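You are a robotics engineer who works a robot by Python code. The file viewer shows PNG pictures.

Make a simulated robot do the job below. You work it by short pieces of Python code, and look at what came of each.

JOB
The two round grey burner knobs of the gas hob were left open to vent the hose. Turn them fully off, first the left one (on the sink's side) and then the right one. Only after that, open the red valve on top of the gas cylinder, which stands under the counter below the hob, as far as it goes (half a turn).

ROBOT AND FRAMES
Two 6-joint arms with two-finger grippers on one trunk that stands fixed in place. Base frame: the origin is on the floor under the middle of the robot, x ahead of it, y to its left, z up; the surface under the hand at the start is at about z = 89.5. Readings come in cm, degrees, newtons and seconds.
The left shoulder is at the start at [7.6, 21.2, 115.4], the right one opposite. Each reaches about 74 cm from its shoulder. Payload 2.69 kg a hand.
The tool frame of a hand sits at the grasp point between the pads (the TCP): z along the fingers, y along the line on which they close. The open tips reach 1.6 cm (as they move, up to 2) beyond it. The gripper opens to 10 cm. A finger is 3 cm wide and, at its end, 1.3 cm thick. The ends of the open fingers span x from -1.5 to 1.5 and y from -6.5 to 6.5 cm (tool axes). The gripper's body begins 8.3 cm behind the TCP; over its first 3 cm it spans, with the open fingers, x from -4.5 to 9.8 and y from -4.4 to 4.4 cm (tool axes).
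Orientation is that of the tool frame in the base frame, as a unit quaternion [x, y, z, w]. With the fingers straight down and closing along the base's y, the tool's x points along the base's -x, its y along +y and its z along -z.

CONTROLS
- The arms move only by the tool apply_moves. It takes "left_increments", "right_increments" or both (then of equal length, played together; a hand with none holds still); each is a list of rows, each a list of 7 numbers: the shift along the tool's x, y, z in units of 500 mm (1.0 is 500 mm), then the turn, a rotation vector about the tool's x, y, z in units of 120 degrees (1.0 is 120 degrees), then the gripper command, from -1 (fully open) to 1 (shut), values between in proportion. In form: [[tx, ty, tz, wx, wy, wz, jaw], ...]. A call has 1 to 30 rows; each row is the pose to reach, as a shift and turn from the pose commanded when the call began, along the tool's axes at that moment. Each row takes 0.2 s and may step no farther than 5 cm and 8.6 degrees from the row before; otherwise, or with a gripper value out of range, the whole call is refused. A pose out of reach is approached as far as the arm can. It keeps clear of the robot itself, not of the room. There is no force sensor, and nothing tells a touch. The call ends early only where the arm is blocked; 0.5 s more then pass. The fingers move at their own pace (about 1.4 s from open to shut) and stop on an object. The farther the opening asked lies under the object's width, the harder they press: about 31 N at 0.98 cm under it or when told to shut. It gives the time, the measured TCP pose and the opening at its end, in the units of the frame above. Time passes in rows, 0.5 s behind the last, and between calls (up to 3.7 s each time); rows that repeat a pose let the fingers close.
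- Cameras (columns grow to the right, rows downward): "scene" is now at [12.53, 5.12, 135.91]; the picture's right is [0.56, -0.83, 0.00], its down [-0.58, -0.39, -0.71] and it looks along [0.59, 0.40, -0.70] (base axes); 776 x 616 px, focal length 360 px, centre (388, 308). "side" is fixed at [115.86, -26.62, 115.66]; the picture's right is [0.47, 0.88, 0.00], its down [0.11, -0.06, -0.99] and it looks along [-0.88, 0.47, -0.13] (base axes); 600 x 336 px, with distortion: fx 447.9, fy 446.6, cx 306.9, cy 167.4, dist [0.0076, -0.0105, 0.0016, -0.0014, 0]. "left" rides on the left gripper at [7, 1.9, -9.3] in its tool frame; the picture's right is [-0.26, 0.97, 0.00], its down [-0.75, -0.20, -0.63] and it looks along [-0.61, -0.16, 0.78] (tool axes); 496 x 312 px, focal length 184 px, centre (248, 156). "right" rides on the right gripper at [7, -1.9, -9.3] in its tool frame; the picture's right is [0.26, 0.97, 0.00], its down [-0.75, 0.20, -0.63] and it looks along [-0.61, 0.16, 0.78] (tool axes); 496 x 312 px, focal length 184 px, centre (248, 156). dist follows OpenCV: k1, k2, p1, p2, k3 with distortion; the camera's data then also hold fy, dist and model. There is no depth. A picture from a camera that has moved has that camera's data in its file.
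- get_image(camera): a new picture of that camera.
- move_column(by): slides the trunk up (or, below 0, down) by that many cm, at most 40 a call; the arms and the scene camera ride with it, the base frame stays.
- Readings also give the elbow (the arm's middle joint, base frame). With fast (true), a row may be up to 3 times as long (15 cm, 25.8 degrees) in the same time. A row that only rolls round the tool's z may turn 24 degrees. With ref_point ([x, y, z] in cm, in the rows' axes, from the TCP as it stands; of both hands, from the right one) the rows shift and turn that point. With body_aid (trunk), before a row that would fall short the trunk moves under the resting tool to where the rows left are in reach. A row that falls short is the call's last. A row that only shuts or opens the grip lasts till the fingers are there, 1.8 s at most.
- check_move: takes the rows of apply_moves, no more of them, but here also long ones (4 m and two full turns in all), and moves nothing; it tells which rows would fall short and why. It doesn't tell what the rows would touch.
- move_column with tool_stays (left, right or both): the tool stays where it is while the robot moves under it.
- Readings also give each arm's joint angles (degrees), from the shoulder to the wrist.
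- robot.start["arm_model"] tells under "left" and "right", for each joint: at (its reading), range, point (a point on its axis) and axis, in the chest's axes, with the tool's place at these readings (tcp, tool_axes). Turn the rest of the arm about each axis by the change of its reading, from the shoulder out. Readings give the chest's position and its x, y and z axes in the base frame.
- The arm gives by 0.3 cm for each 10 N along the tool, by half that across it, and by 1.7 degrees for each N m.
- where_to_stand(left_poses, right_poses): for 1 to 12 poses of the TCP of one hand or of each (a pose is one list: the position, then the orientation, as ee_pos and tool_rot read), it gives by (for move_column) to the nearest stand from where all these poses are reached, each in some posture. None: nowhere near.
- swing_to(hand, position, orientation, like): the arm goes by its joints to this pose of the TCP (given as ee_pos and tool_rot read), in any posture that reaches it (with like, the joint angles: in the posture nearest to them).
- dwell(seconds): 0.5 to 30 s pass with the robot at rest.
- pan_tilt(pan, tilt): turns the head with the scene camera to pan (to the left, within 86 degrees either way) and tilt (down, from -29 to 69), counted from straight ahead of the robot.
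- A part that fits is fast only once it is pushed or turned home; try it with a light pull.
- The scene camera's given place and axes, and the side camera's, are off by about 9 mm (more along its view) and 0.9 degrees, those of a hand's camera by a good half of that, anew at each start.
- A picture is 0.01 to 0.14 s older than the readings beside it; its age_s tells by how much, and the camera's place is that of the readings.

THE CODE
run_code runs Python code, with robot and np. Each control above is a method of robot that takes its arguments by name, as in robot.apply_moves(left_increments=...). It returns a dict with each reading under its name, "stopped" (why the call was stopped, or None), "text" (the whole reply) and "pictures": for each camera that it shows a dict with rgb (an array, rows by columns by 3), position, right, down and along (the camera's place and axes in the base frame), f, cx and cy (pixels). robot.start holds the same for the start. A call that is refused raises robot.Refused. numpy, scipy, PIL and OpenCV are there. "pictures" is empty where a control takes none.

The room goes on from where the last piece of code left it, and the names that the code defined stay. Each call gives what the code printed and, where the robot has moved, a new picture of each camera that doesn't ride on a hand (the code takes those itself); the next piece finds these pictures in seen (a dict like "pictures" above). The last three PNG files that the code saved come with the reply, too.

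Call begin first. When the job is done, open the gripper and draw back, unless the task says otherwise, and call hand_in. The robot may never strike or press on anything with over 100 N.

Request:
begin()

```text
The code runs in /workdir/runs/start0.
clock: 0.0
left_ee_pos: [25.41, 28.29, 114.54]
left_tool_rot: [0.0, 1.0, 0.001, 0.0]
left_opening: 10.0
left_joint angles: [19.1, 130.7, 0.0, 121.1, -45.3, 86.7, -151.4]
left_elbow: [6.46, 42.86, 134.33]
right_ee_pos: [54.21, -4.05, 118.57]
right_tool_rot: [-0.001, 1.0, 0.0, 0.001]
right_opening: 9.96
right_joint angles: [120.5, 1.5, 0.0, 2.3, 27.3, -114.8, 27.1]
right_elbow: [31.18, -8.0, 131.71]
trunk travel left (down, up): [-71.1, 22.9]
chest position: [0.06, 0.1, 115.28]
chest axes: [[1.0, -0.0002, -0.0001], [0.0002, 1.0, -0.0002], [0.0001, 0.0002, 1.0]]
head pan, tilt: [34.2, 44.5]
at 0 s; pictures: scene, side
```

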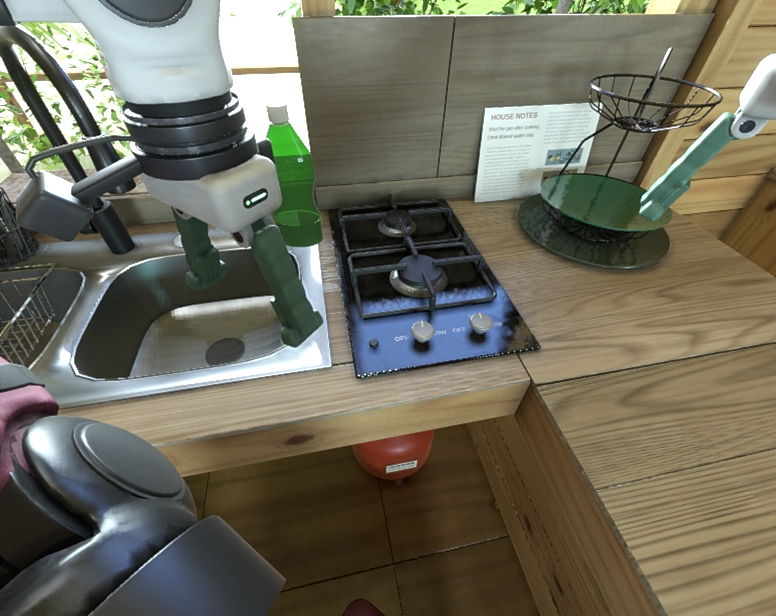

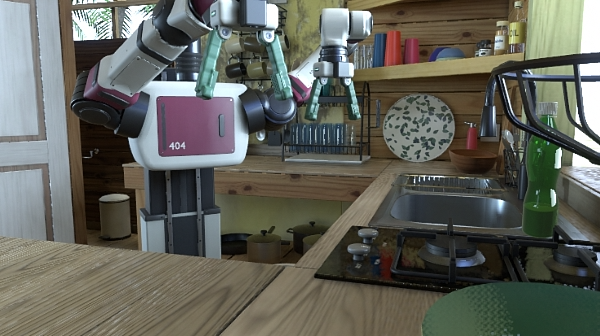

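```python
import json
from PIL import Image
print({k:(v if k!='pictures' else list(v.keys())) for k,v in robot.start.items()})
def save(p,name,scale=1,crop=None):
    im=Image.fromarray(p['rgb'].astype(np.uint8))
    if crop: im=im.crop(crop)
    if scale!=1: im=im.resize((int(im.width*scale),int(im.height*scale)),Image.LANCZOS)
    im.save(name)
r=robot.get_image(camera='left'); print(r['text']); 
save(r['pictures']['left'],'l.png',2)
r=robot.get_image(camera='right'); print(r['text']); 
save(r['pictures']['right'],'r.png',2)
s=robot.start['pictures']['scene']
print({k:v for k,v in s.items() if k!='rgb'})
save(s,'s.png',4,(330,180,560,400))
```

```text
{'stopped': None, 'text': 'clock: 0.0\nleft_ee_pos: [25.41, 28.29, 114.54]\nleft_tool_rot: [0.0, 1.0, 0.001, 0.0]\nleft_opening: 10.0\nleft_joint angles: [19.1, 130.7, 0.0, 121.1, -45.3, 86.7, -151.4]\nleft_elbow: [6.46, 42.86, 134.33]\nright_ee_pos: [54.21, -4.05, 118.57]\nright_tool_rot: [-0.001, 1.0, 0.0, 0.001]\nright_opening: 9.96\nright_joint angles: [120.5, 1.5, 0.0, 2.3, 27.3, -114.8, 27.1]\nright_elbow: [31.18, -8.0, 131.71]\ntrunk travel left (down, up): [-71.1, 22.9]\nchest position: [0.06, 0.1, 115.28]\nchest axes: [[1.0, -0.0002, -0.0001], [0.0002, 1.0, -0.0002], [0.0001, 0.0002, 1.0]]\nhead pan, tilt: [34.2, 44.5]', 'clock': 0.0, 'left_ee_pos': [25.41, 28.29, 114.54], 'left_tool_rot': [0.0, 1.0, 0.001, 0.0], 'left_opening': 10.0, 'left_joint angles': [19.1, 130.7, 0.0, 121.1, -45.3, 86.7, -151.4], 'left_elbow': [6.46, 42.86, 134.33], 'right_ee_pos': [54.21, -4.05, 118.57], 'right_tool_rot': [-0.001, 1.0, 0.0, 0.001], 'right_opening': 9.96, 'right_joint angles': [120.5, 1.5, 0.0, 2.3, 27.3, -114.8, 27.1], 'right_elbow': [31.18, -8.0, 131.71], 'trunk travel left (down, up)': [-71.1, 22.9], 'chest position': [0.06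, 0.1, 115.28], 'chest axes': [[1.0, -0.0002, -0.0001], [0.0002, 1.0, -0.0002], [0.0001, 0.0002, 1.0]], 'head pan, tilt': [34.2, 44.5], 'pictures': ['scene', 'right', 'left', 'side'], 'arm_model': {'left': {'at': [19.08, 130.68, 0.0, 121.1, -45.31, 86.66, -151.45], 'range': [[-66.0, 170.0], [-23.0, 147.0], [0.0, 0.0], [2.0, 144.0], [-164.0, 164.0], [-115.0, 115.0], [-172.0, 172.0]], 'point': [[6.98, 14.78, 0.01], [7.6, 21.18, 0.11], [6.48, 27.77, 5.56], [6.46, 42.91, 19.12], [14.09, 40.97, 20.61], [25.4, 28.33, 19.68], [25.4, 28.33, 14.18]], 'axis': [[0.0, -0.9553, -0.2957], [0.945, -0.0966, 0.3123], [0.0, 0.0, 0.0], [0.2998, 0.6371, -0.7101], [-0.8766, 0.4777, 0.0585], [0.4785, 0.8781, -0.0005], [0.0003, 0.0004, 1.0]], 'slides': [False, False, False, False, False, False, False], 'tcp': [25.39, 28.32, -0.82], 'tool_axes': [[-1.0, 0.0006, 0.0003], [0.0006, 1.0, -0.0004], [-0.0003, -0.0004, -1.0]]}, 'right': {'at': [120.5, 1.47, 0.0, 2.29, 27.25, -114.79, 27.07], 'range': [[-66.0, 170.0], [-23.0, 147.0], [0.0, 0.0], [2.0, 144.0], [-164.0, 164.0], [-115.0, 115.0], [-172.0, 172.0]], 'point': [[6.98, -14.82, 0.0], [8.62, -20.4, 2.74], [15.78, -16.92, 6.08], [31.08, -8.1, 16.13], [38.66, -5.65, 17.07], [54.18, -4.11, 23.78], [54.18, -4.11, 18.28]], 'axis': [[0.0, -0.9554, 0.2954], [0.5076, -0.2545, -0.8231], [0.0, 0.0, 0.0], [0.2333, -0.8791, 0.4157], [0.8084, 0.4129, 0.4195], [0.4549, -0.8906, 0.0], [0.0002, 0.0001, -1.0]], 'slides': [False, False, False, False, False, False, False], 'tcp': [54.19, -4.11, 3.28], 'tool_axes': [[-1.0, 0.0003, -0.0002], [0.0003, 1.0, 0.0001], [0.0002, 0.0001, -1.0]]}}}
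taken
taken
{'position': array([ 12.53,   5.12, 135.91]), 'right': array([ 5.615e-01, -8.275e-01,  1.000e-04]), 'down': array([-0.5804, -0.3939, -0.7127]), 'along': array([ 0.5898,  0.4002, -0.7015]), 'f': 359.6, 'cx': 388.0, 'cy': 308.0, 'age_s': 0.034}
at 0 s; pictures: l.png, r.png, s.png
```

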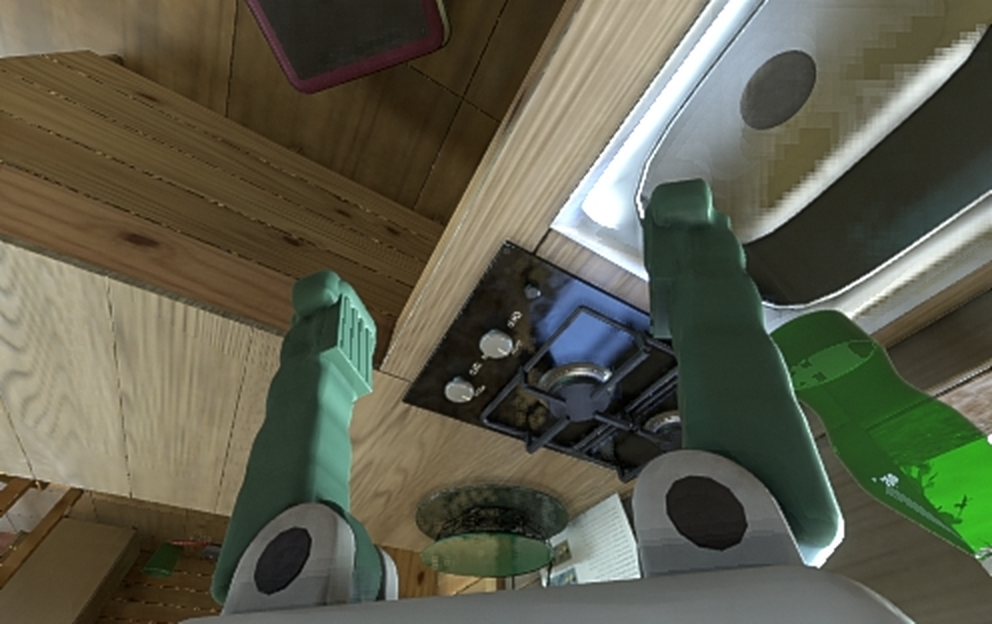

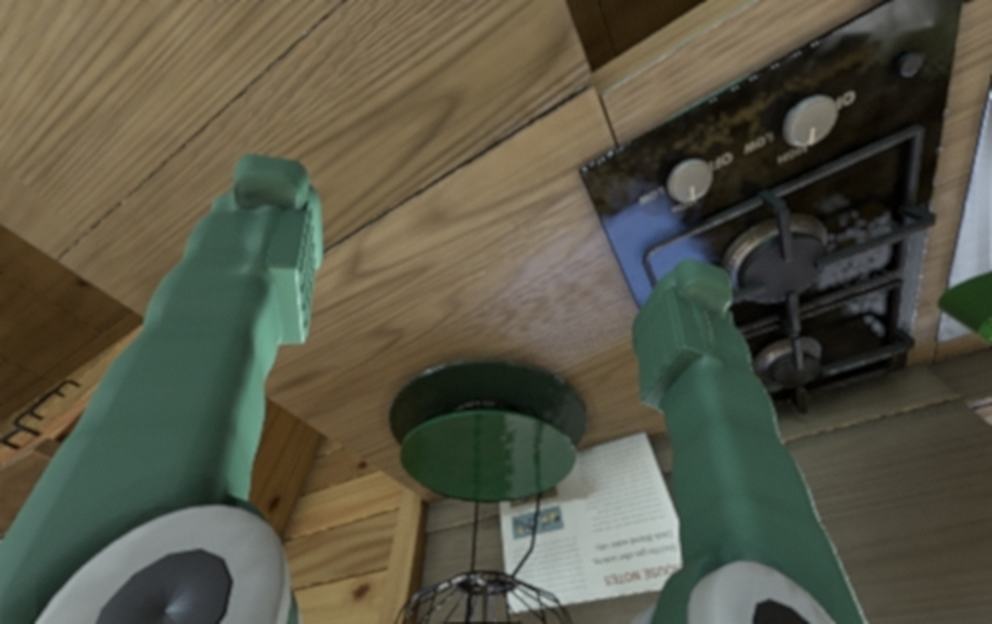

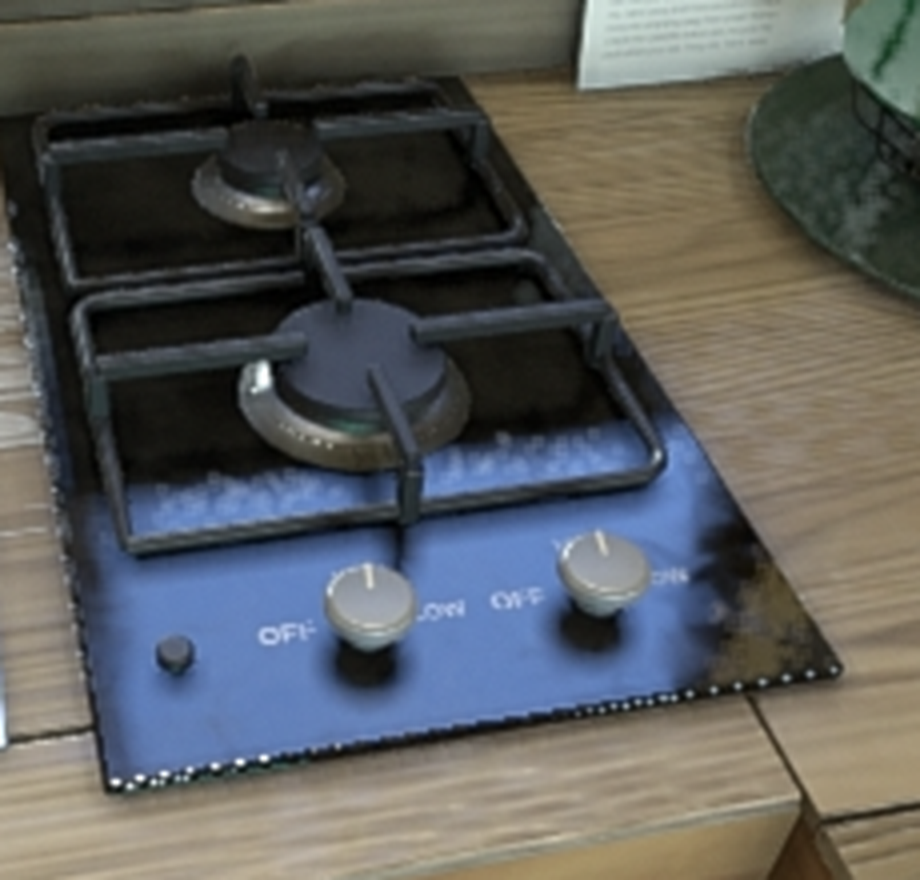

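```python
from scipy.spatial.transform import Rotation as Rot, Slerp
np.set_printoptions(precision=2,suppress=True)
def ray(p,u,v):
    d=np.array(p['along'])+np.array(p['right'])*(u-p['cx'])/p['f']+np.array(p['down'])*(v-p['cy'])/p.get('fy',p['f'])
    return np.array(p['position'],float),d/np.linalg.norm(d)
def onz(p,u,v,z):
    o,d=ray(p,u,v); return o+d*(z-o[2])/d[2]
def tri(obs):
    A=np.zeros((3,3));b=np.zeros(3)
    for p,u,v in obs:
        o,d=ray(p,u,v);M=np.eye(3)-np.outer(d,d);A+=M;b+=M@o
    x=np.linalg.solve(A,b)
    res=[np.linalg.norm(np.cross(x-ray(p,u,v)[0],ray(p,u,v)[1])) for p,u,v in obs]
    return x,np.array(res)
def proj(p,x):
    d=np.array(x)-np.array(p['position']);z=d@p['along']
    return np.array([p['cx']+p['f']*(d@p['right'])/z,p['cy']+p.get('fy',p['f'])*(d@p['down'])/z])
def cam(c): return robot.get_image(camera=c)['pictures'][c]
L0=cam('left');R0=cam('right');S0=robot.start['pictures']['scene'];D0=robot.start['pictures']['side']
print(tri([(S0,330+369/4,180+601/4),(L0,496/2,344/2),(R0,811/2,120/2),(D0,368,232)]))
print(tri([(S0,330+603/4,180+567/4),(L0,459/2,391/2),(R0,690/2,180/2),(D0,359,247)]))
print(tri([(S0,330+369/4,180+601/4),(L0,496/2,344/2),(R0,811/2,120/2)]))
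print(tri([(S0,330+603/4,180+567/4),(L0,459/2,391/2),(R0,690/2,180/2)]))
print('hob corners',tri([(S0,330+107/4,180+790/4),(L0,506/2,241/2)]),tri([(S0,330+843/4,180+672/4),(L0,402/2,402/2),(R0,581/2,167/2)]))
for uv in [(530,379),(160,447),(683,615),(358,378),(540,348),(330,209),(445,199)]:
    print(uv,onz(S0,*uv,89.5))
save(S0,'s.png',5,(470,95,610,210))
save(D0,'d.png',5,(300,200,450,300))
save(S0,'s2.png',5,(330,400,480,500))
```

```text
(array([47.51, 22.51, 92.59]), array([0.3 , 0.1 , 0.46, 0.45]))
(array([54.7 , 15.48, 92.52]), array([0.24, 0.09, 0.38, 0.45]))
(array([47.27, 22.29, 92.86]), array([0.27, 0.19, 0.24]))
(array([54.54, 15.33, 92.61]), array([0.23, 0.15, 0.22]))
hob corners (array([35.78, 26.57, 90.45]), array([0.02, 0.02])) (array([56.78,  5.48, 90.55]), array([0.12, 0.4 , 0.41]))
(530, 379) [50.94  4.88 89.5 ]
(160, 447) [12.98 41.82 89.5 ]
(683, 615) [ 32.19 -16.67  89.5 ]
(358, 378) [36.28 26.8  89.5 ]
(540, 348) [57.86  5.51 89.5 ]
(330, 209) [73.06 64.09 89.5 ]
(445, 199) [94.24 42.25 89.5 ]
at 0 s; pictures: s.png, d.png, s2.png
```

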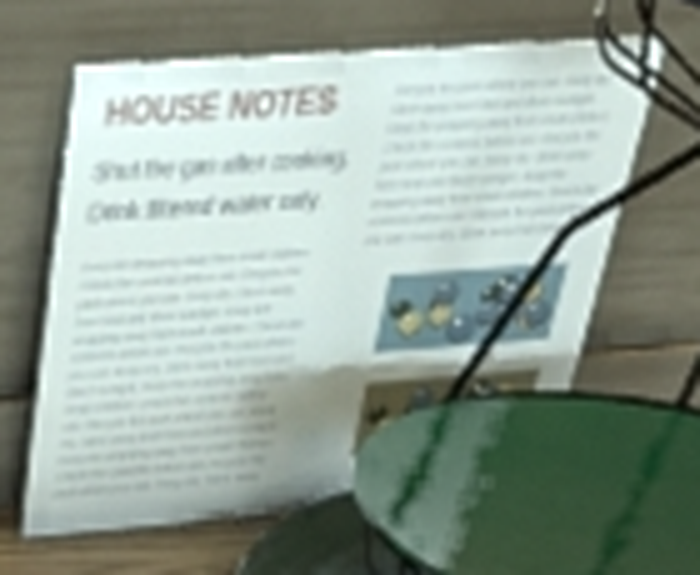

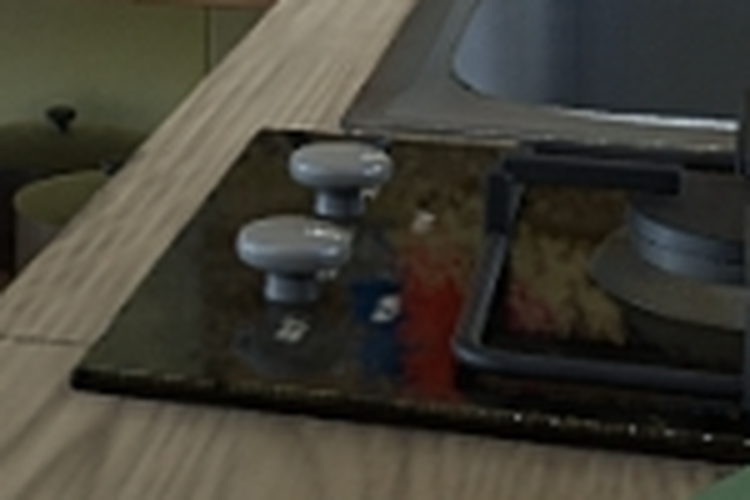

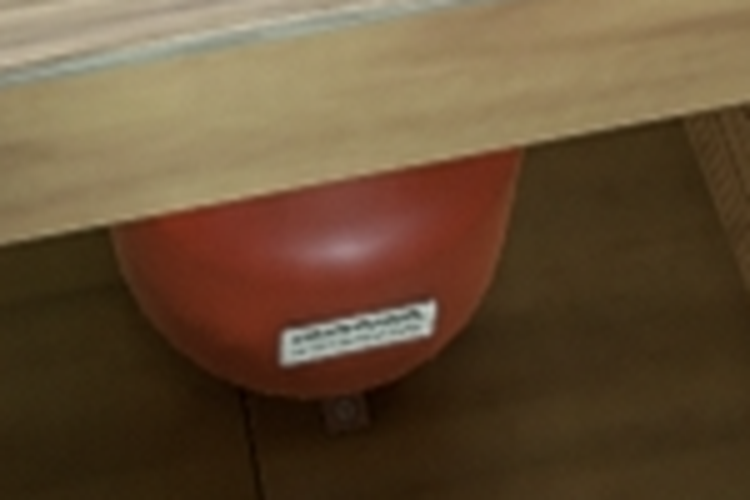

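```python
r=robot.pan_tilt(pan=-40,tilt=55); print(r['text'], r['pictures'].keys())
S1=cam('scene'); save(S1,'a.png',1.3)
r=robot.pan_tilt(pan=80,tilt=45)
S2=cam('scene'); save(S2,'b.png',1.3)
r=robot.pan_tilt(pan=-86,tilt=40)
S3=cam('scene'); save(S3,'c.png',1.3)
r=robot.pan_tilt(pan=20,tilt=55)
```

```text
clock: 1.9
left_ee_pos: [25.41, 28.29, 114.54]
left_tool_rot: [0.0, 1.0, 0.001, 0.0]
left_opening: 10.0
left_joint angles: [19.1, 130.7, 0.0, 121.1, -45.3, 86.7, -151.4]
left_elbow: [6.46, 42.86, 134.33]
right_ee_pos: [54.21, -4.03, 118.56]
right_tool_rot: [-0.001, 1.0, 0.0, 0.001]
right_opening: 9.96
right_joint angles: [120.5, 1.5, 0.0, 2.3, 27.3, -114.8, 27.1]
right_elbow: [31.18, -8.0, 131.71]
trunk travel left (down, up): [-71.1, 22.9]
chest position: [0.06, 0.1, 115.28]
chest axes: [[1.0, 0.0, -0.0001], [0.0, 1.0, -0.0002], [0.0001, 0.0002, 1.0]]
head pan, tilt: [-39.9, 55.0] dict_keys([])
at 9 s; pictures: scene, side, a.png, b.png, c.png
```

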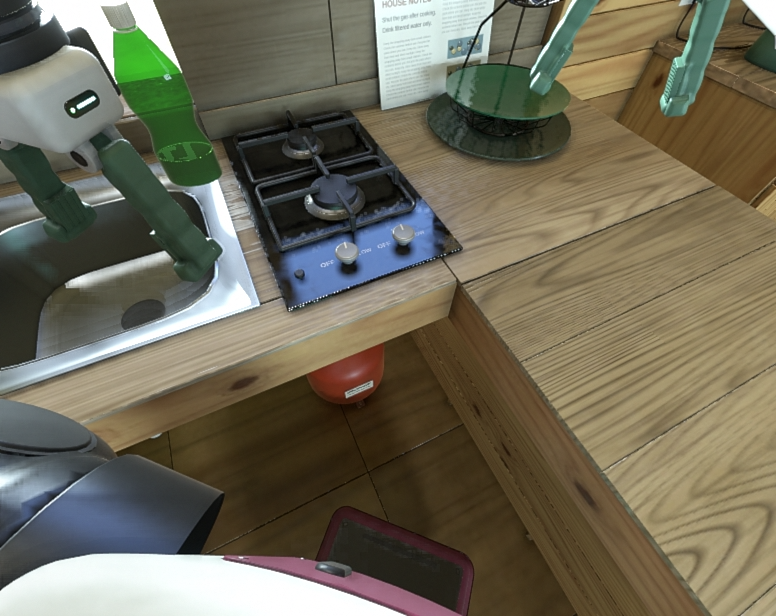

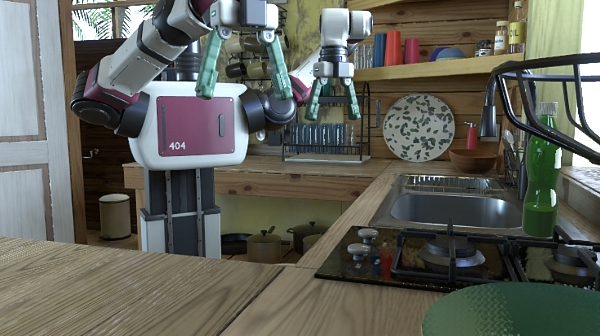

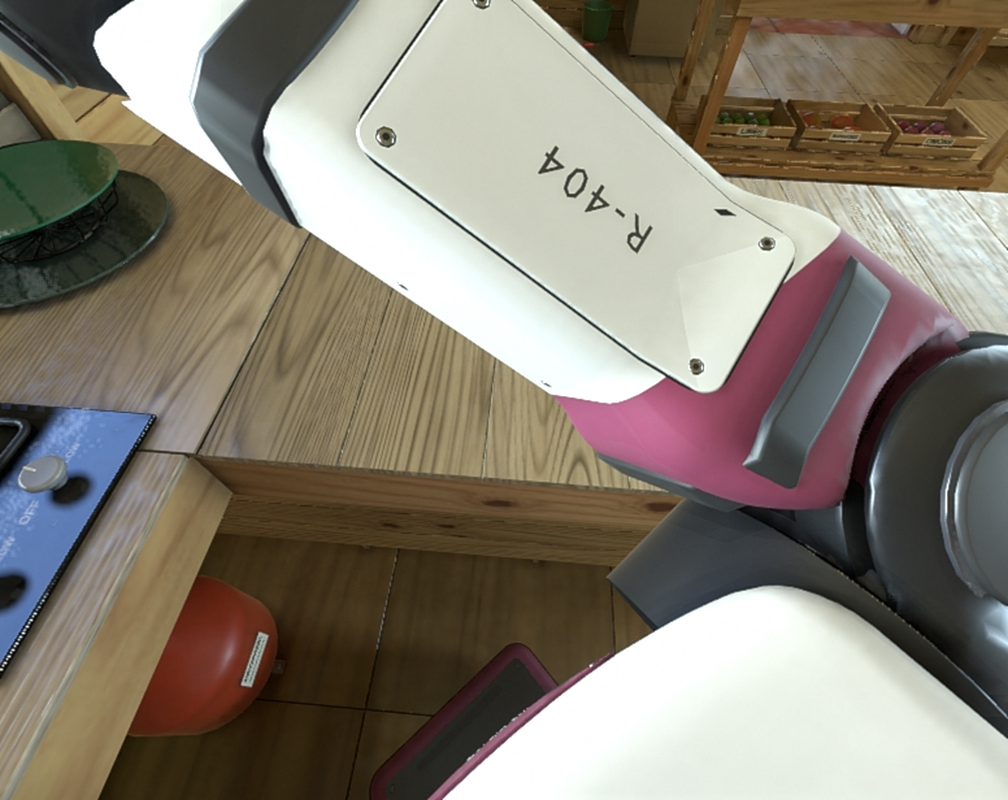

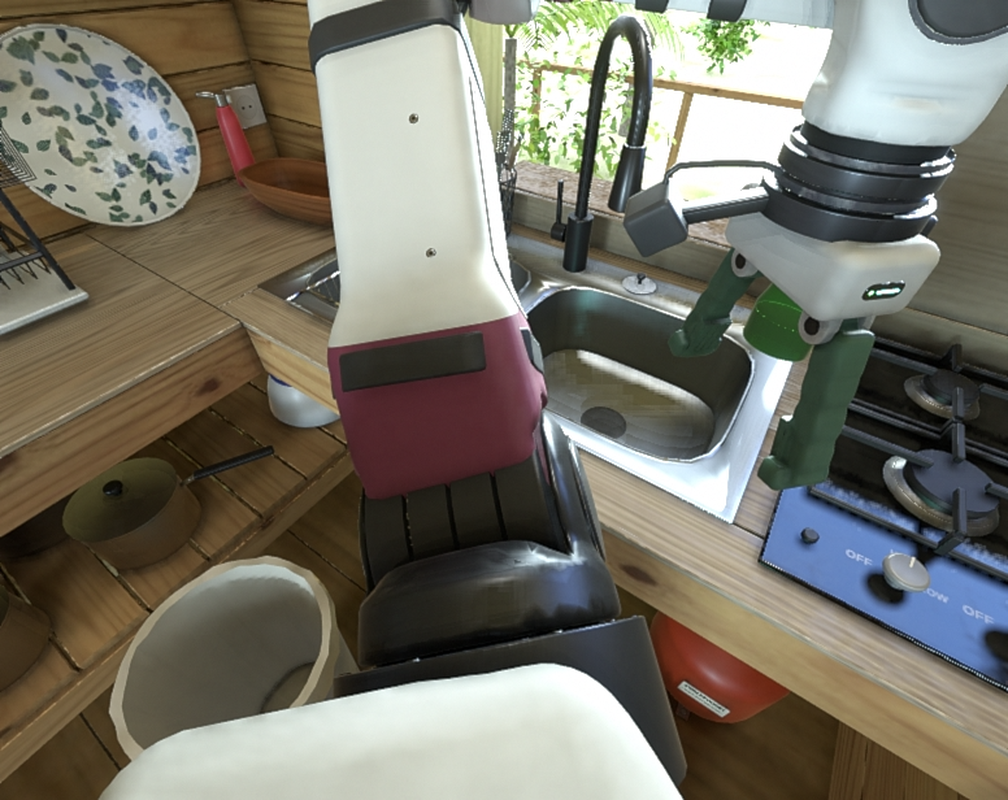

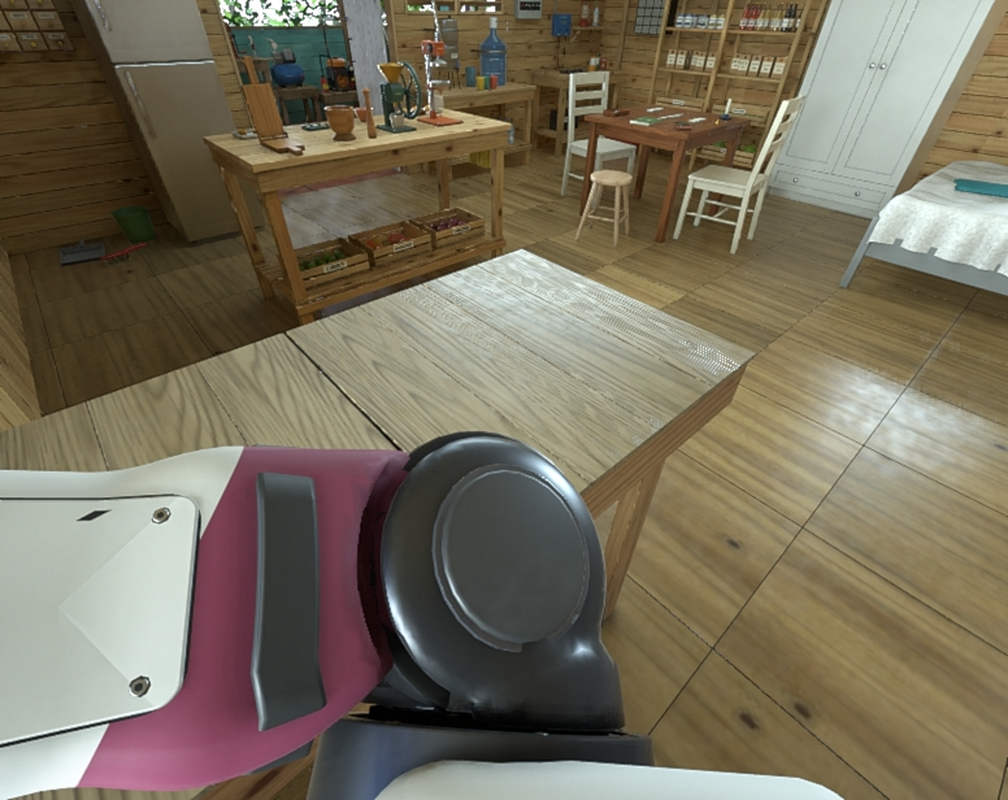

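```python
from scipy.optimize import least_squares
AM=robot.start['arm_model']
state=dict(r)
def upd(r):
    global state
    for k,v in r.items():
        if k not in('pictures',): state[k]=v
    return r
def fk(side,q,chest=None,pts=False):
    m=AM[side]; R=np.eye(3); t=np.zeros(3); P=[];A=[];Rs=[]
    for i in range(7):
        p=np.array(m['point'][i]);a=np.array(m['axis'][i])
        P.append(R@p+t);A.append(R@a)
        if np.linalg.norm(a)>0:
            Ri=Rot.from_rotvec(a/np.linalg.norm(a)*np.radians(q[i]-m['at'][i])).as_matrix()
            t=R@(p-Ri@p)+t; R=R@Ri
        Rs.append(R.copy())
    c=np.array(state['chest position'] if chest is None else chest)
    tcp=R@np.array(m['tcp'])+t+c; T=R@np.array(m['tool_axes']).T
    if pts: return tcp,T,np.array(P)+c,np.array(A),Rs
    return tcp,T
IDX=[0,1,3,4,5,6]
def ik(side,pos,T,q0,chest=None):
    rg=np.array(AM[side]['range'])[IDX]
    def f(x):
        q=np.zeros(7);q[IDX]=x
        p,R=fk(side,q,chest)
        return np.r_[p-pos,Rot.from_matrix(R@T.T).as_rotvec()*30]
    x0=np.clip(np.array(q0,float)[IDX],rg[:,0]+.01,rg[:,1]-.01)
    s=least_squares(f,x0,bounds=(rg[:,0],rg[:,1]),max_nfev=60)
    q=np.zeros(7);q[IDX]=s.x
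    return q,np.linalg.norm(s.fun)
def ikall(side,pos,T,chest=None,n=25):
    rg=np.array(AM[side]['range']);out=[];rng=np.random.default_rng(0)
    for i in range(n):
        q,e=ik(side,pos,T,rng.uniform(rg[:,0],rg[:,1]),chest)
        if e<0.1 and not any(np.abs(q-o).max()<2 for o in out): out.append(q)
    return out
def pose(side): return np.array(state[side+'_ee_pos']),Rot.from_quat(state[side+'_tool_rot']).as_matrix()
def down(yaw): return Rot.from_euler('z',yaw,degrees=True).as_matrix()@np.diag([-1.,1,-1])
for s in('left','right'):
    print(fk(s,state[s+'_joint angles'],pts=True)[:3])
for yaw in (-90,-45,0,45,90):
  for k in([47.3,22.3,92.5],[54.5,15.3,92.5]):
    print(yaw,k,[ (q.round(0),fk('left',q,pts=True)[2][3].round(0)) for q in ikall('left',np.array(k),down(yaw),n=8)])
for uv in [(520,250),(755,353),(590,487),(0,433)]:
    print(uv,onz(S3,uv[0]/1.3,uv[1]/1.3,89.5))
for uv in [(195,455),(670,492)]:
    print(uv,onz(S1,uv[0]/1.3,uv[1]/1.3,89.5))
for uv in [(243,323),(0,455),(600,520),(1000,735)]:
    print(uv,onz(S2,uv[0]/1.3,uv[1]/1.3,89.5))
```

```text
(array([ 25.44,  28.42, 114.47]), array([[-1., -0., -0.],
       [-0.,  1.,  0.],
       [ 0.,  0., -1.]]), array([[  7.04,  14.88, 115.29],
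       [  7.66,  21.28, 115.39],
       [  6.54,  27.87, 120.84],
       [  6.51,  43.  , 134.41],
       [ 14.14,  41.06, 135.9 ],
       [ 25.45,  28.42, 134.97],
       [ 25.45,  28.43, 129.47]]))
(array([ 54.25,  -4.01, 118.57]), array([[-1.,  0., -0.],
       [ 0.,  1.,  0.],
       [ 0.,  0., -1.]]), array([[  7.04, -14.72, 115.28],
       [  8.68, -20.3 , 118.02],
       [ 15.84, -16.82, 121.36],
       [ 31.14,  -8.01, 131.42],
       [ 38.72,  -5.57, 132.36],
       [ 54.24,  -4.03, 139.07],
       [ 54.24,  -4.03, 133.57]]))
-90 [47.3, 22.3, 92.5] []
-90 [54.5, 15.3, 92.5] []
-45 [47.3, 22.3, 92.5] []
-45 [54.5, 15.3, 92.5] []
0 [47.3, 22.3, 92.5] []
0 [54.5, 15.3, 92.5] []
45 [47.3, 22.3, 92.5] []
45 [54.5, 15.3, 92.5] []
90 [47.3, 22.3, 92.5] []
90 [54.5, 15.3, 92.5] []
(520, 250) [   9.96 -124.83   89.5 ]
(755, 353) [-33.93 -81.65  89.5 ]
(590, 487) [ -2.51 -48.91  89.5 ]
(0, 433) [ 81.94 -52.83  89.5 ]
(195, 455) [51.15  5.08 89.5 ]
(670, 492) [ 15.41 -30.93  89.5 ]
(243, 323) [-25.46  80.25  89.5 ]
(0, 455) [-49.43  55.96  89.5 ]
(600, 520) [21.83 34.1  89.5 ]
(1000, 735) [47.77  9.46 89.5 ]
at 9 s; pictures: none, as the robot has not moved
```

```python
def Q(T): return list(Rot.from_matrix(T).as_quat())
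c0=np.array(state['chest position'])
for side in('left','right'):
 for dz in (0,10,15,22):
  for k in([47.3,22.3,92.5],[54.5,15.3,92.5],[47.3,22.3,102.5],[54.5,15.3,102.5]):
    ch=c0+[0,0,dz]
    print(side,dz,k,[ (q.round(0).tolist(),fk(side,q,ch,pts=True)[2][3].round(0).tolist()) for q in ikall(side,np.array(k),down(0),ch,n=8)])
print(robot.where_to_stand(left_poses=[[47.3,22.3,92.5]+Q(down(0)),[54.5,15.3,92.5]+Q(down(0))])['text'])
```

```text
left 0 [47.3, 22.3, 92.5] []
left 0 [54.5, 15.3, 92.5] []
left 0 [47.3, 22.3, 102.5] []
left 0 [54.5, 15.3, 102.5] []
left 10 [47.3, 22.3, 92.5] []
left 10 [54.5, 15.3, 92.5] []
left 10 [47.3, 22.3, 102.5] []
left 10 [54.5, 15.3, 102.5] []
left 15 [47.3, 22.3, 92.5] []
left 15 [54.5, 15.3, 92.5] []
left 15 [47.3, 22.3, 102.5] []
left 15 [54.5, 15.3, 102.5] [([53.0, 14.0, 0.0, 63.0, -164.0, 114.0, -170.0], [33.0, 24.0, 116.0])]
left 22 [47.3, 22.3, 92.5] []
left 22 [54.5, 15.3, 92.5] []
left 22 [47.3, 22.3, 102.5] []
left 22 [54.5, 15.3, 102.5] []
right 0 [47.3, 22.3, 92.5] []
right 0 [54.5, 15.3, 92.5] []
right 0 [47.3, 22.3, 102.5] []
right 0 [54.5, 15.3, 102.5] []
right 10 [47.3, 22.3, 92.5] []
right 10 [54.5, 15.3, 92.5] []
right 10 [47.3, 22.3, 102.5] []
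right 10 [54.5, 15.3, 102.5] []
right 15 [47.3, 22.3, 92.5] []
right 15 [54.5, 15.3, 92.5] []
right 15 [47.3, 22.3, 102.5] []
right 15 [54.5, 15.3, 102.5] []
right 22 [47.3, 22.3, 92.5] []
right 22 [54.5, 15.3, 92.5] []
right 22 [47.3, 22.3, 102.5] []
right 22 [54.5, 15.3, 102.5] []
by: None
at 9 s; pictures: scene, side
```

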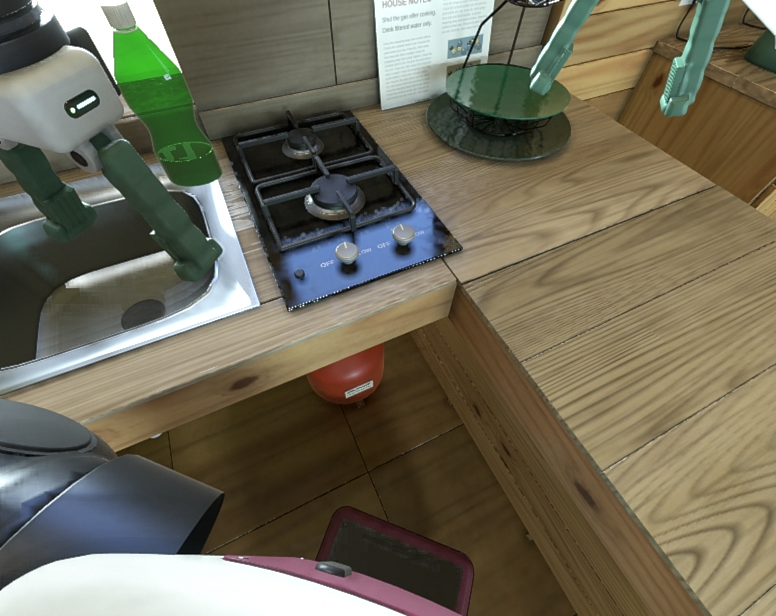

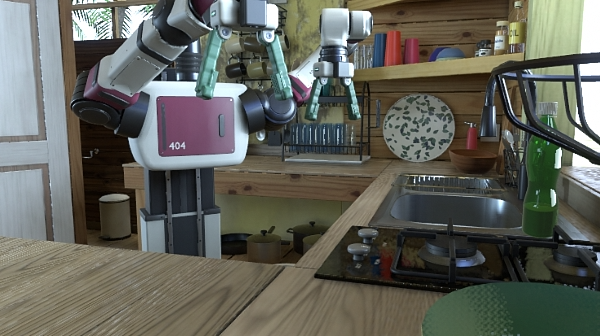

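```python
import time
def rodr(a,th):
    K=np.array([[0,-a[2],a[1]],[a[2],0,-a[0]],[-a[1],a[0],0]])
    return np.eye(3)+np.sin(th)*K+(1-np.cos(th))*K@K
MM={}
for s in AM:
    m=AM[s];ax=np.array(m['axis']);nn=np.linalg.norm(ax,axis=1);nn[nn==0]=1
    T=np.array(m['tool_axes']).T;U,_,V=np.linalg.svd(T)
    MM[s]=(np.array(m['point']),ax/nn[:,None],np.array(m['at']),np.array(m['tcp']),U@V,np.array(m['range']))
def fk(side,q,chest=None,pts=False):
    Pp,Ax,at,tc,T0,rg=MM[side];R=np.eye(3);t=np.zeros(3);P=[];A=[];Rs=[]
    for i in range(7):
        p=Pp[i];P.append(R@p+t);A.append(R@Ax[i])
        if i!=2:
            Ri=rodr(Ax[i],np.radians(q[i]-at[i]));t=R@(p-Ri@p)+t;R=R@Ri
        Rs.append(R)
    c=np.array(state['chest position'] if chest is None else chest)
    tcp=R@tc+t+c;T=R@T0
    if pts: return tcp,T,np.array(P)+c,np.array(A),Rs
    return tcp,T
def ik(side,pos,T,q0,chest=None,axis_only=False,it=60,lim=True):
    rg=MM[side][5];q=np.array(q0,float)
    for k in range(it):
        p,R,P,A,_=fk(side,q,chest,True)
        ep=pos-p
        if axis_only:
            c=np.cross(R[:,2],T[:,2]);s=np.linalg.norm(c);er=c/(s+1e-12)*np.arctan2(s,R[:,2]@T[:,2])
        else: er=Rot.from_matrix(T@R.T).as_rotvec()
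        e=np.r_[ep,er*25]
        if np.linalg.norm(e)<0.005:break
        J=np.vstack([np.cross(A,p-P).T,A.T*25])
        if axis_only: J[:,6]=0; J[3:]=(np.eye(3)-np.outer(R[:,2],R[:,2]))@J[3:]
        dq=J.T@np.linalg.solve(J@J.T+np.eye(6)*(0.02+0.02*(e@e)),e)
        dq=np.degrees(dq);dq*=min(1,25/(np.abs(dq).max()+1e-9))
        q=q+dq
        if lim:q=np.clip(q,rg[:,0],rg[:,1])
    return q,np.linalg.norm(e)
def ikall(side,pos,T,chest=None,n=25,axis_only=False):
    rg=MM[side][5];out=[];rng=np.random.default_rng(0)
    for i in range(n):
        q0=rng.uniform(rg[:,0],rg[:,1])
        if axis_only:q0[6]=0
        q,e=ik(side,np.array(pos,float),T,q0,chest,axis_only)
        if e<0.05 and not any(np.abs(q-o).max()<2 for o in out): out.append(q)
    return out
def yawof(T): return np.degrees(np.arctan2(-T[1,0],-T[0,0]))
t=time.time()
for side in('left','right'):
 for dz in (-10,0,10,16,22):
  for k in([47.3,22.3,92.5],[54.5,15.3,92.5]):
    ch=c0+[0,0,dz]
    print(side,dz,k,[ (q.round(0).tolist(),fk(side,q,ch,pts=True)[2][3].round(0).tolist(),round(yawof(fk(side,q,ch)[1]))) for q in ikall(side,np.array(k),down(0),ch,n=20,axis_only=True)])
print(time.time()-t)
```

```text
left -10 [47.3, 22.3, 92.5] []
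left -10 [54.5, 15.3, 92.5] []
left 0 [47.3, 22.3, 92.5] []
left 0 [54.5, 15.3, 92.5] []
left 10 [47.3, 22.3, 92.5] []
left 10 [54.5, 15.3, 92.5] [([49.0, -3.0, 0.0, 63.0, 4.0, -109.0, 0.0], [31.0, 16.0, 108.0], -16)]
left 16 [47.3, 22.3, 92.5] [([29.0, 19.0, 0.0, 77.0, -161.0, 106.0, 0.0], [24.0, 29.0, 109.0], 175), ([29.0, 1.0, 0.0, 83.0, 3.0, -111.0, 0.0], [24.0, 20.0, 107.0], -9)]
left 16 [54.5, 15.3, 92.5] [([48.0, -4.0, 0.0, 51.0, 3.0, -96.0, 0.0], [30.0, 16.0, 113.0], -16)]
left 22 [47.3, 22.3, 92.5] [([28.0, 16.0, 0.0, 66.0, -164.0, 93.0, 0.0], [24.0, 28.0, 114.0], 178), ([27.0, -0.0, 0.0, 71.0, 2.0, -97.0, 0.0], [23.0, 20.0, 113.0], -8)]
left 22 [54.5, 15.3, 92.5] [([53.0, -4.0, 0.0, 26.0, 4.0, -75.0, 0.0], [32.0, 15.0, 122.0], -15)]
right -10 [47.3, 22.3, 92.5] []
right -10 [54.5, 15.3, 92.5] []
right 0 [47.3, 22.3, 92.5] []
right 0 [54.5, 15.3, 92.5] []
right 10 [47.3, 22.3, 92.5] []
right 10 [54.5, 15.3, 92.5] []
right 16 [47.3, 22.3, 92.5] []
right 16 [54.5, 15.3, 92.5] []
right 22 [47.3, 22.3, 92.5] []
right 22 [54.5, 15.3, 92.5] []
8.213283777236938
at 9 s; pictures: none, as the robot has not moved
```

```python
for k in([47.3,22.3,92.5],[54.5,15.3,92.5],[47.3,22.3,98],[54.5,15.3,98]):
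  for yaw in (-90,-45,0,45,90,180):
    print(k,yaw,robot.where_to_stand(left_poses=[[float(x) for x in k+Q(down(yaw))]])['text'])
```

```text
[47.3, 22.3, 92.5] -90 by: 20.0
[47.3, 22.3, 92.5] -45 by: 20.0
[47.3, 22.3, 92.5] 0 by: 20.0
[47.3, 22.3, 92.5] 45 by: 20.0
[47.3, 22.3, 92.5] 90 by: 20.0
[47.3, 22.3, 92.5] 180 by: 20.0
[54.5, 15.3, 92.5] -90 by: 10.0
[54.5, 15.3, 92.5] -45 by: 10.0
[54.5, 15.3, 92.5] 0 by: 10.0
[54.5, 15.3, 92.5] 45 by: 10.0
[54.5, 15.3, 92.5] 90 by: 10.0
[54.5, 15.3, 92.5] 180 by: 10.0
[47.3, 22.3, 98] -90 by: 20.0
[47.3, 22.3, 98] -45 by: 20.0
[47.3, 22.3, 98] 0 by: 20.0
[47.3, 22.3, 98] 45 by: 20.0
[47.3, 22.3, 98] 90 by: 20.0
[47.3, 22.3, 98] 180 by: 20.0
[54.5, 15.3, 98] -90 by: 10.0
[54.5, 15.3, 98] -45 by: 10.0
[54.5, 15.3, 98] 0 by: 10.0
[54.5, 15.3, 98] 45 by: 10.0
[54.5, 15.3, 98] 90 by: 10.0
[54.5, 15.3, 98] 180 by: 10.0
at 9 s; pictures: scene, side
```

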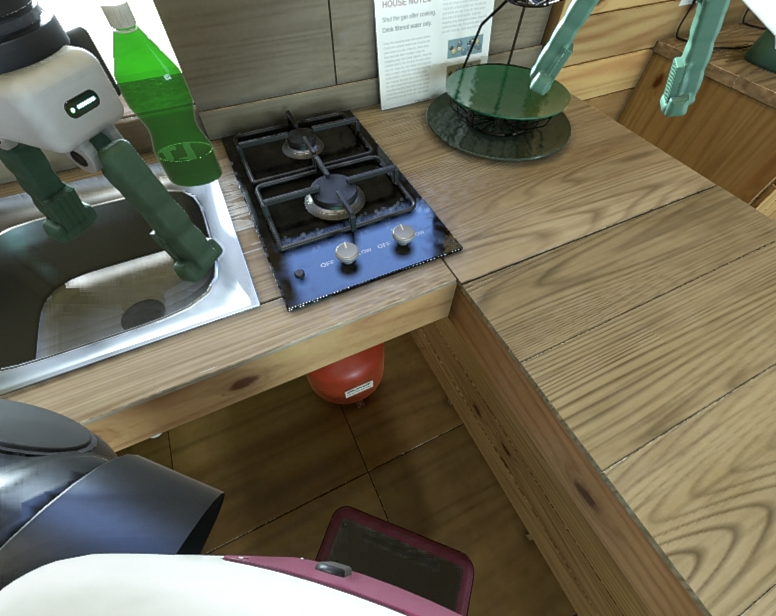

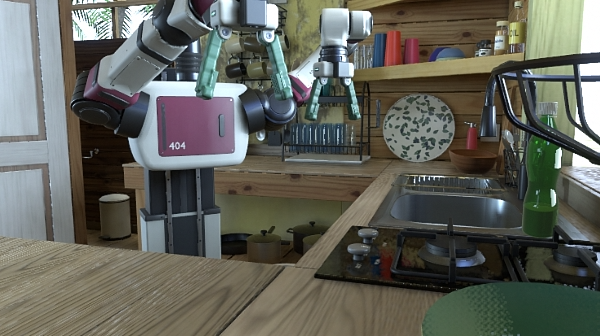

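```python
S4=seen['scene']
print('label',tri([(S0,330+358/5,400+333/5),(S1,255/1.3,660/1.3),(S2,704/1.3,699/1.3),(S4,359,390)]))
print('foot',tri([(S0,330+346/5,400+412/5),(S1,279/1.3,667/1.3),(S2,682/1.3,714/1.3)]))
r=robot.pan_tilt(pan=0,tilt=-29); save(cam('scene'),'a.png')
r=robot.pan_tilt(pan=70,tilt=-29); save(cam('scene'),'b.png')
r=upd(robot.pan_tilt(pan=25,tilt=50))
```

```text
label (array([49.5 , 25.27, 30.61]), array([0.18, 1.06, 0.71, 0.31]))
foot (array([49.68, 25.68, 16.9 ]), array([0.31, 1.42, 1.34]))
at 15 s; pictures: scene, side, a.png, b.png
```

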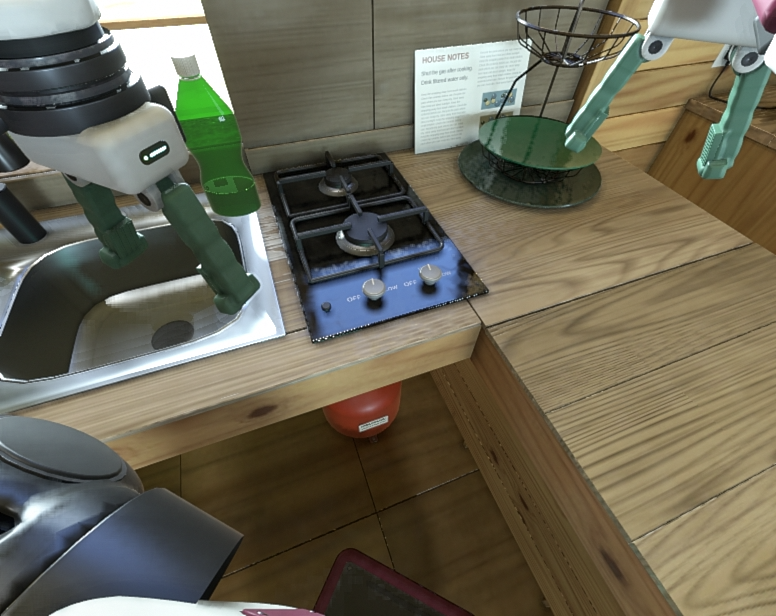

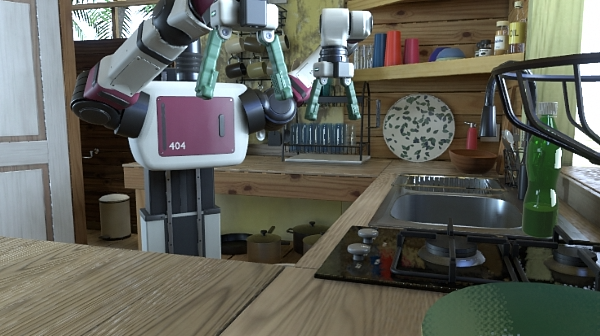

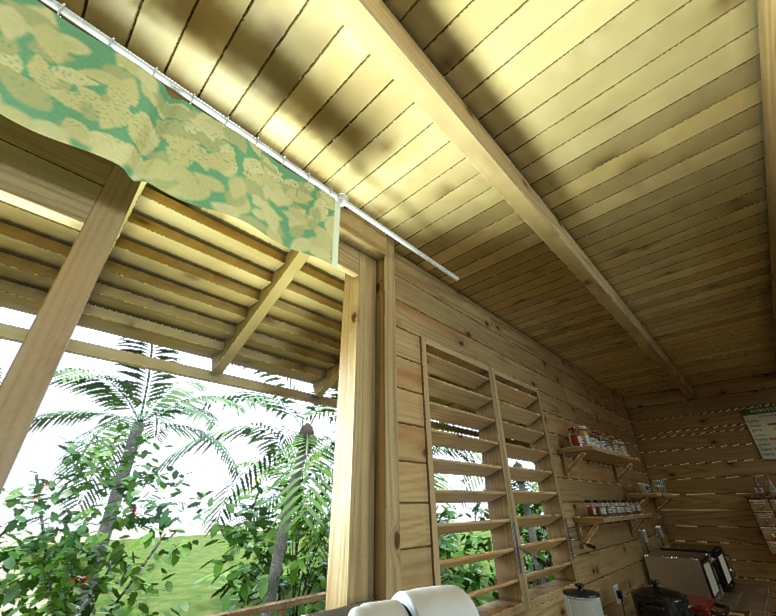

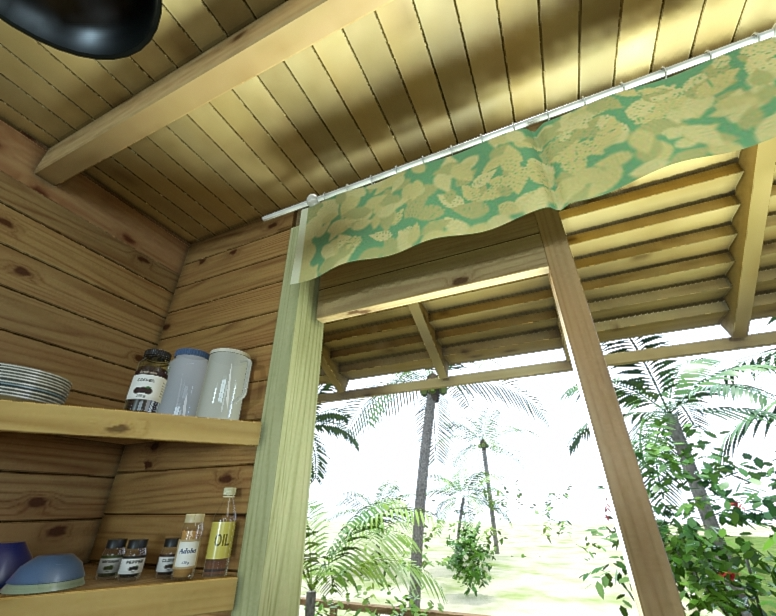

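```python
robot.pan_tilt(pan=86,tilt=-29); U0=cam('scene'); save(U0,'a.png')
r=upd(robot.move_column(by=8)); print(r['text'])
U1=cam('scene'); save(U1,'b.png')
r=upd(robot.pan_tilt(pan=25,tilt=55))
```

```text
clock: 18.5
left_ee_pos: [25.49, 28.46, 122.53]
left_tool_rot: [0.001, 1.0, 0.0, -0.001]
left_opening: 10.0
left_joint angles: [19.2, 130.6, 0.0, 121.2, -45.3, 86.7, -151.3]
left_elbow: [6.46, 43.18, 142.74]
right_ee_pos: [54.16, -4.03, 126.55]
right_tool_rot: [-0.001, 1.0, -0.001, 0.001]
right_opening: 9.96
right_joint angles: [120.7, 1.5, 0.0, 1.9, 27.2, -114.6, 27.0]
right_elbow: [31.04, -7.71, 139.36]
trunk travel left (down, up): [-79.1, 14.9]
chest position: [0.01, 0.04, 123.22]
chest axes: [[1.0, 0.0, -0.0003], [0.0, 1.0, -0.0004], [0.0003, 0.0004, 1.0]]
head pan, tilt: [86.0, -28.7]
at 21 s; pictures: scene, side, a.png, b.png
```

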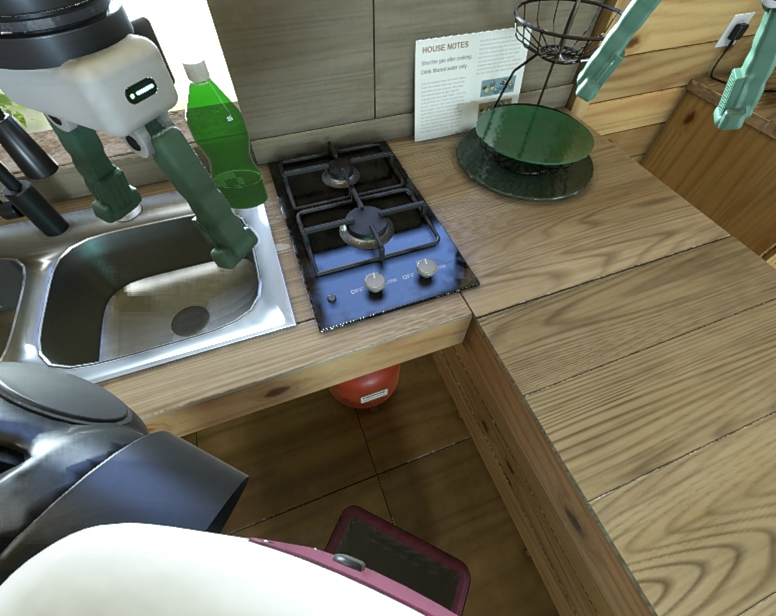

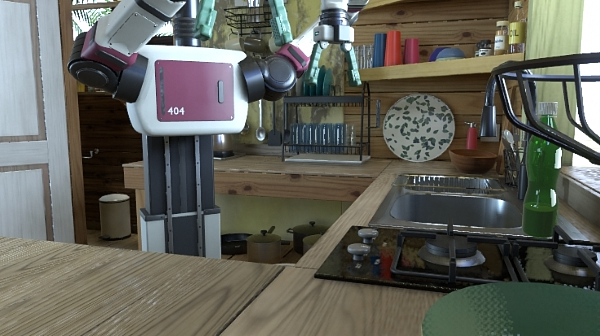

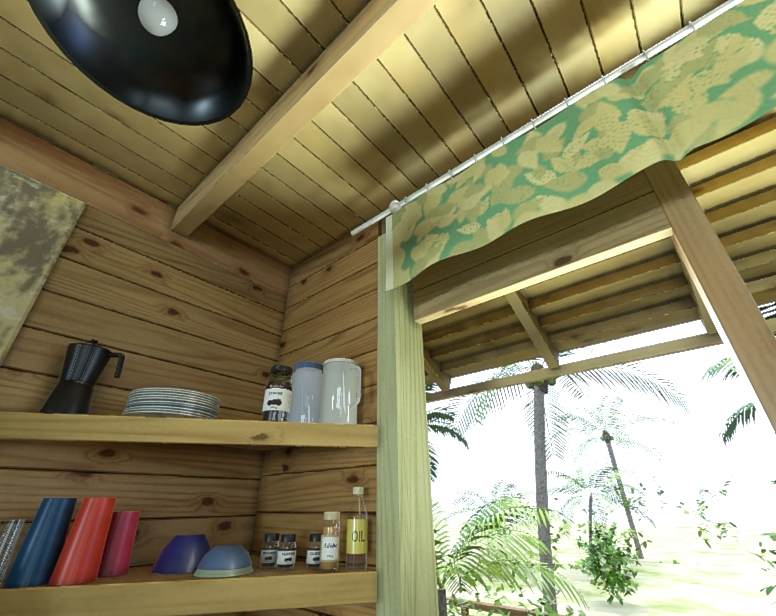

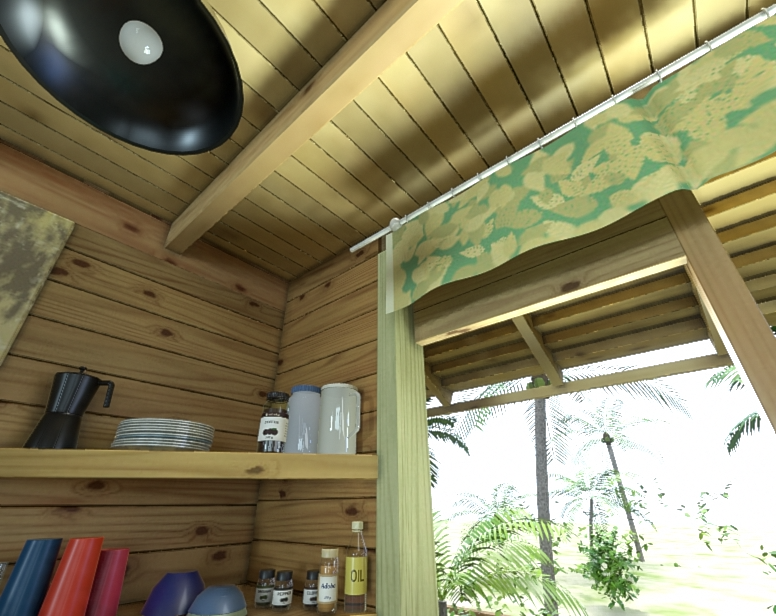

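```python
print(tri([(U0,157,15),(U1,141,42)]), tri([(U0,195,124),(U1,180,154)]))
ch=c0+[0,0,20]
for z in (92.5,96,100,104,108):
  for k in([47.3,22.3],[54.5,15.3]):
    q,e=ik('left',np.array(k+[z]),down(-10),[30,0,0,70,2,-95,0],ch)
    print(k,z,q.round(0),round(e,2),fk('left',q,ch,True)[2][3])
qa=np.array(state['left_joint angles'])
qb,e=ik('left',np.array([47.3,22.3,104]),down(-10),[30,0,0,70,2,-95,0],ch)
for s in np.linspace(0,1,11):
    p,T,P,A,_=fk('left',qa+(qb-qa)*s,ch,True);print(round(s,1),p,T[:,2],P[3],P[5])
```

```text
(array([-28.6 ,  37.8 , 215.91]), array([0.07, 0.07])) (array([-24.7 ,  48.78, 205.57]), array([0.15, 0.15]))
[47.3, 22.3] 92.5 [  28.    0.    0.   75.    2. -102.   -2.] 0.0 [ 23.12  19.97 110.95]
[54.5, 15.3] 92.5 [ 49.  -4.   0.  37.   3. -84.   5.] 0.0 [ 30.67  15.84 118.18]
[47.3, 22.3] 96 [  29.    0.    0.   82.    3. -109.   -1.] 0.0 [ 23.59  20.09 111.24]
[54.5, 15.3] 96 [ 48.  -4.   0.  49.   3. -94.   6.] 0.0 [ 30.14  16.04 117.49]
[47.3, 22.3] 100 [  31.    1.    0.   89.    4. -115.   -0.] 1.72 [ 24.56  20.31 111.88]
[54.5, 15.3] 100 [  48.   -3.    0.   58.    3. -104.    6.] 0.0 [ 30.29  16.15 117.64]
[47.3, 22.3] 104 [  34.    3.    0.   95.    6. -115.    2.] 6.79 [ 26.02  20.68 112.94]
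[54.5, 15.3] 104 [  50.   -3.    0.   65.    4. -112.    7.] 0.0 [ 30.9   16.24 118.35]
[47.3, 22.3] 108 [  39.    5.    0.  101.   11. -115.    6.] 12.39 [ 27.91  21.33 114.54]
[54.5, 15.3] 108 [  53.   -2.    0.   69.    6. -115.    8.] 2.24 [ 31.82  16.37 119.54]
0.0 [ 25.46  28.43 134.51] [ 0. -0. -1.] [  6.51  43.04 154.37] [ 25.45  28.46 155.01]
0.1 [ 32.25  22.54 137.  ] [ 0.27 -0.45 -0.85] [  8.42  46.53 149.43] [ 26.65  31.81 154.41]
0.2 [ 38.1   19.65 143.49] [ 0.48 -0.75 -0.46] [ 10.72  48.72 143.95] [ 28.23  34.96 152.9 ]
0.3 [ 43.14  21.69 150.81] [ 0.63 -0.78  0.01] [ 13.31  49.49 138.22] [ 30.23  37.61 150.51]
0.4 [ 47.83  28.26 155.26] [ 0.74 -0.55  0.39] [ 16.05  48.81 132.53] [ 32.61  39.46 147.33]
0.5 [ 52.47  36.78 154.18] [ 0.84 -0.17  0.52] [ 18.75  46.7  127.16] [ 35.31  40.21 143.51]
0.6 [ 56.79  43.65 146.94] [0.91 0.2  0.37] [ 21.26  43.28 122.39] [ 38.19  39.63 139.31]
0.7 [ 59.86  45.76 135.19] [0.92 0.4  0.01] [ 23.4   38.7  118.44] [ 41.08  37.55 135.02]
0.8 [ 60.46  41.78 122.11] [ 0.82  0.38 -0.43] [ 24.99  33.22 115.47] [ 43.73  33.91 130.97]
0.9 [ 57.65  32.74 111.19] [ 0.57  0.19 -0.8 ] [ 25.9   27.11 113.62] [ 45.88  28.78 127.5 ]
1.0 [ 51.42  21.43 104.89] [ 0.2  -0.04 -0.98] [ 26.02  20.68 112.94] [ 47.25  22.32 124.94]
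at 21 s; pictures: none, as the robot has not moved
```

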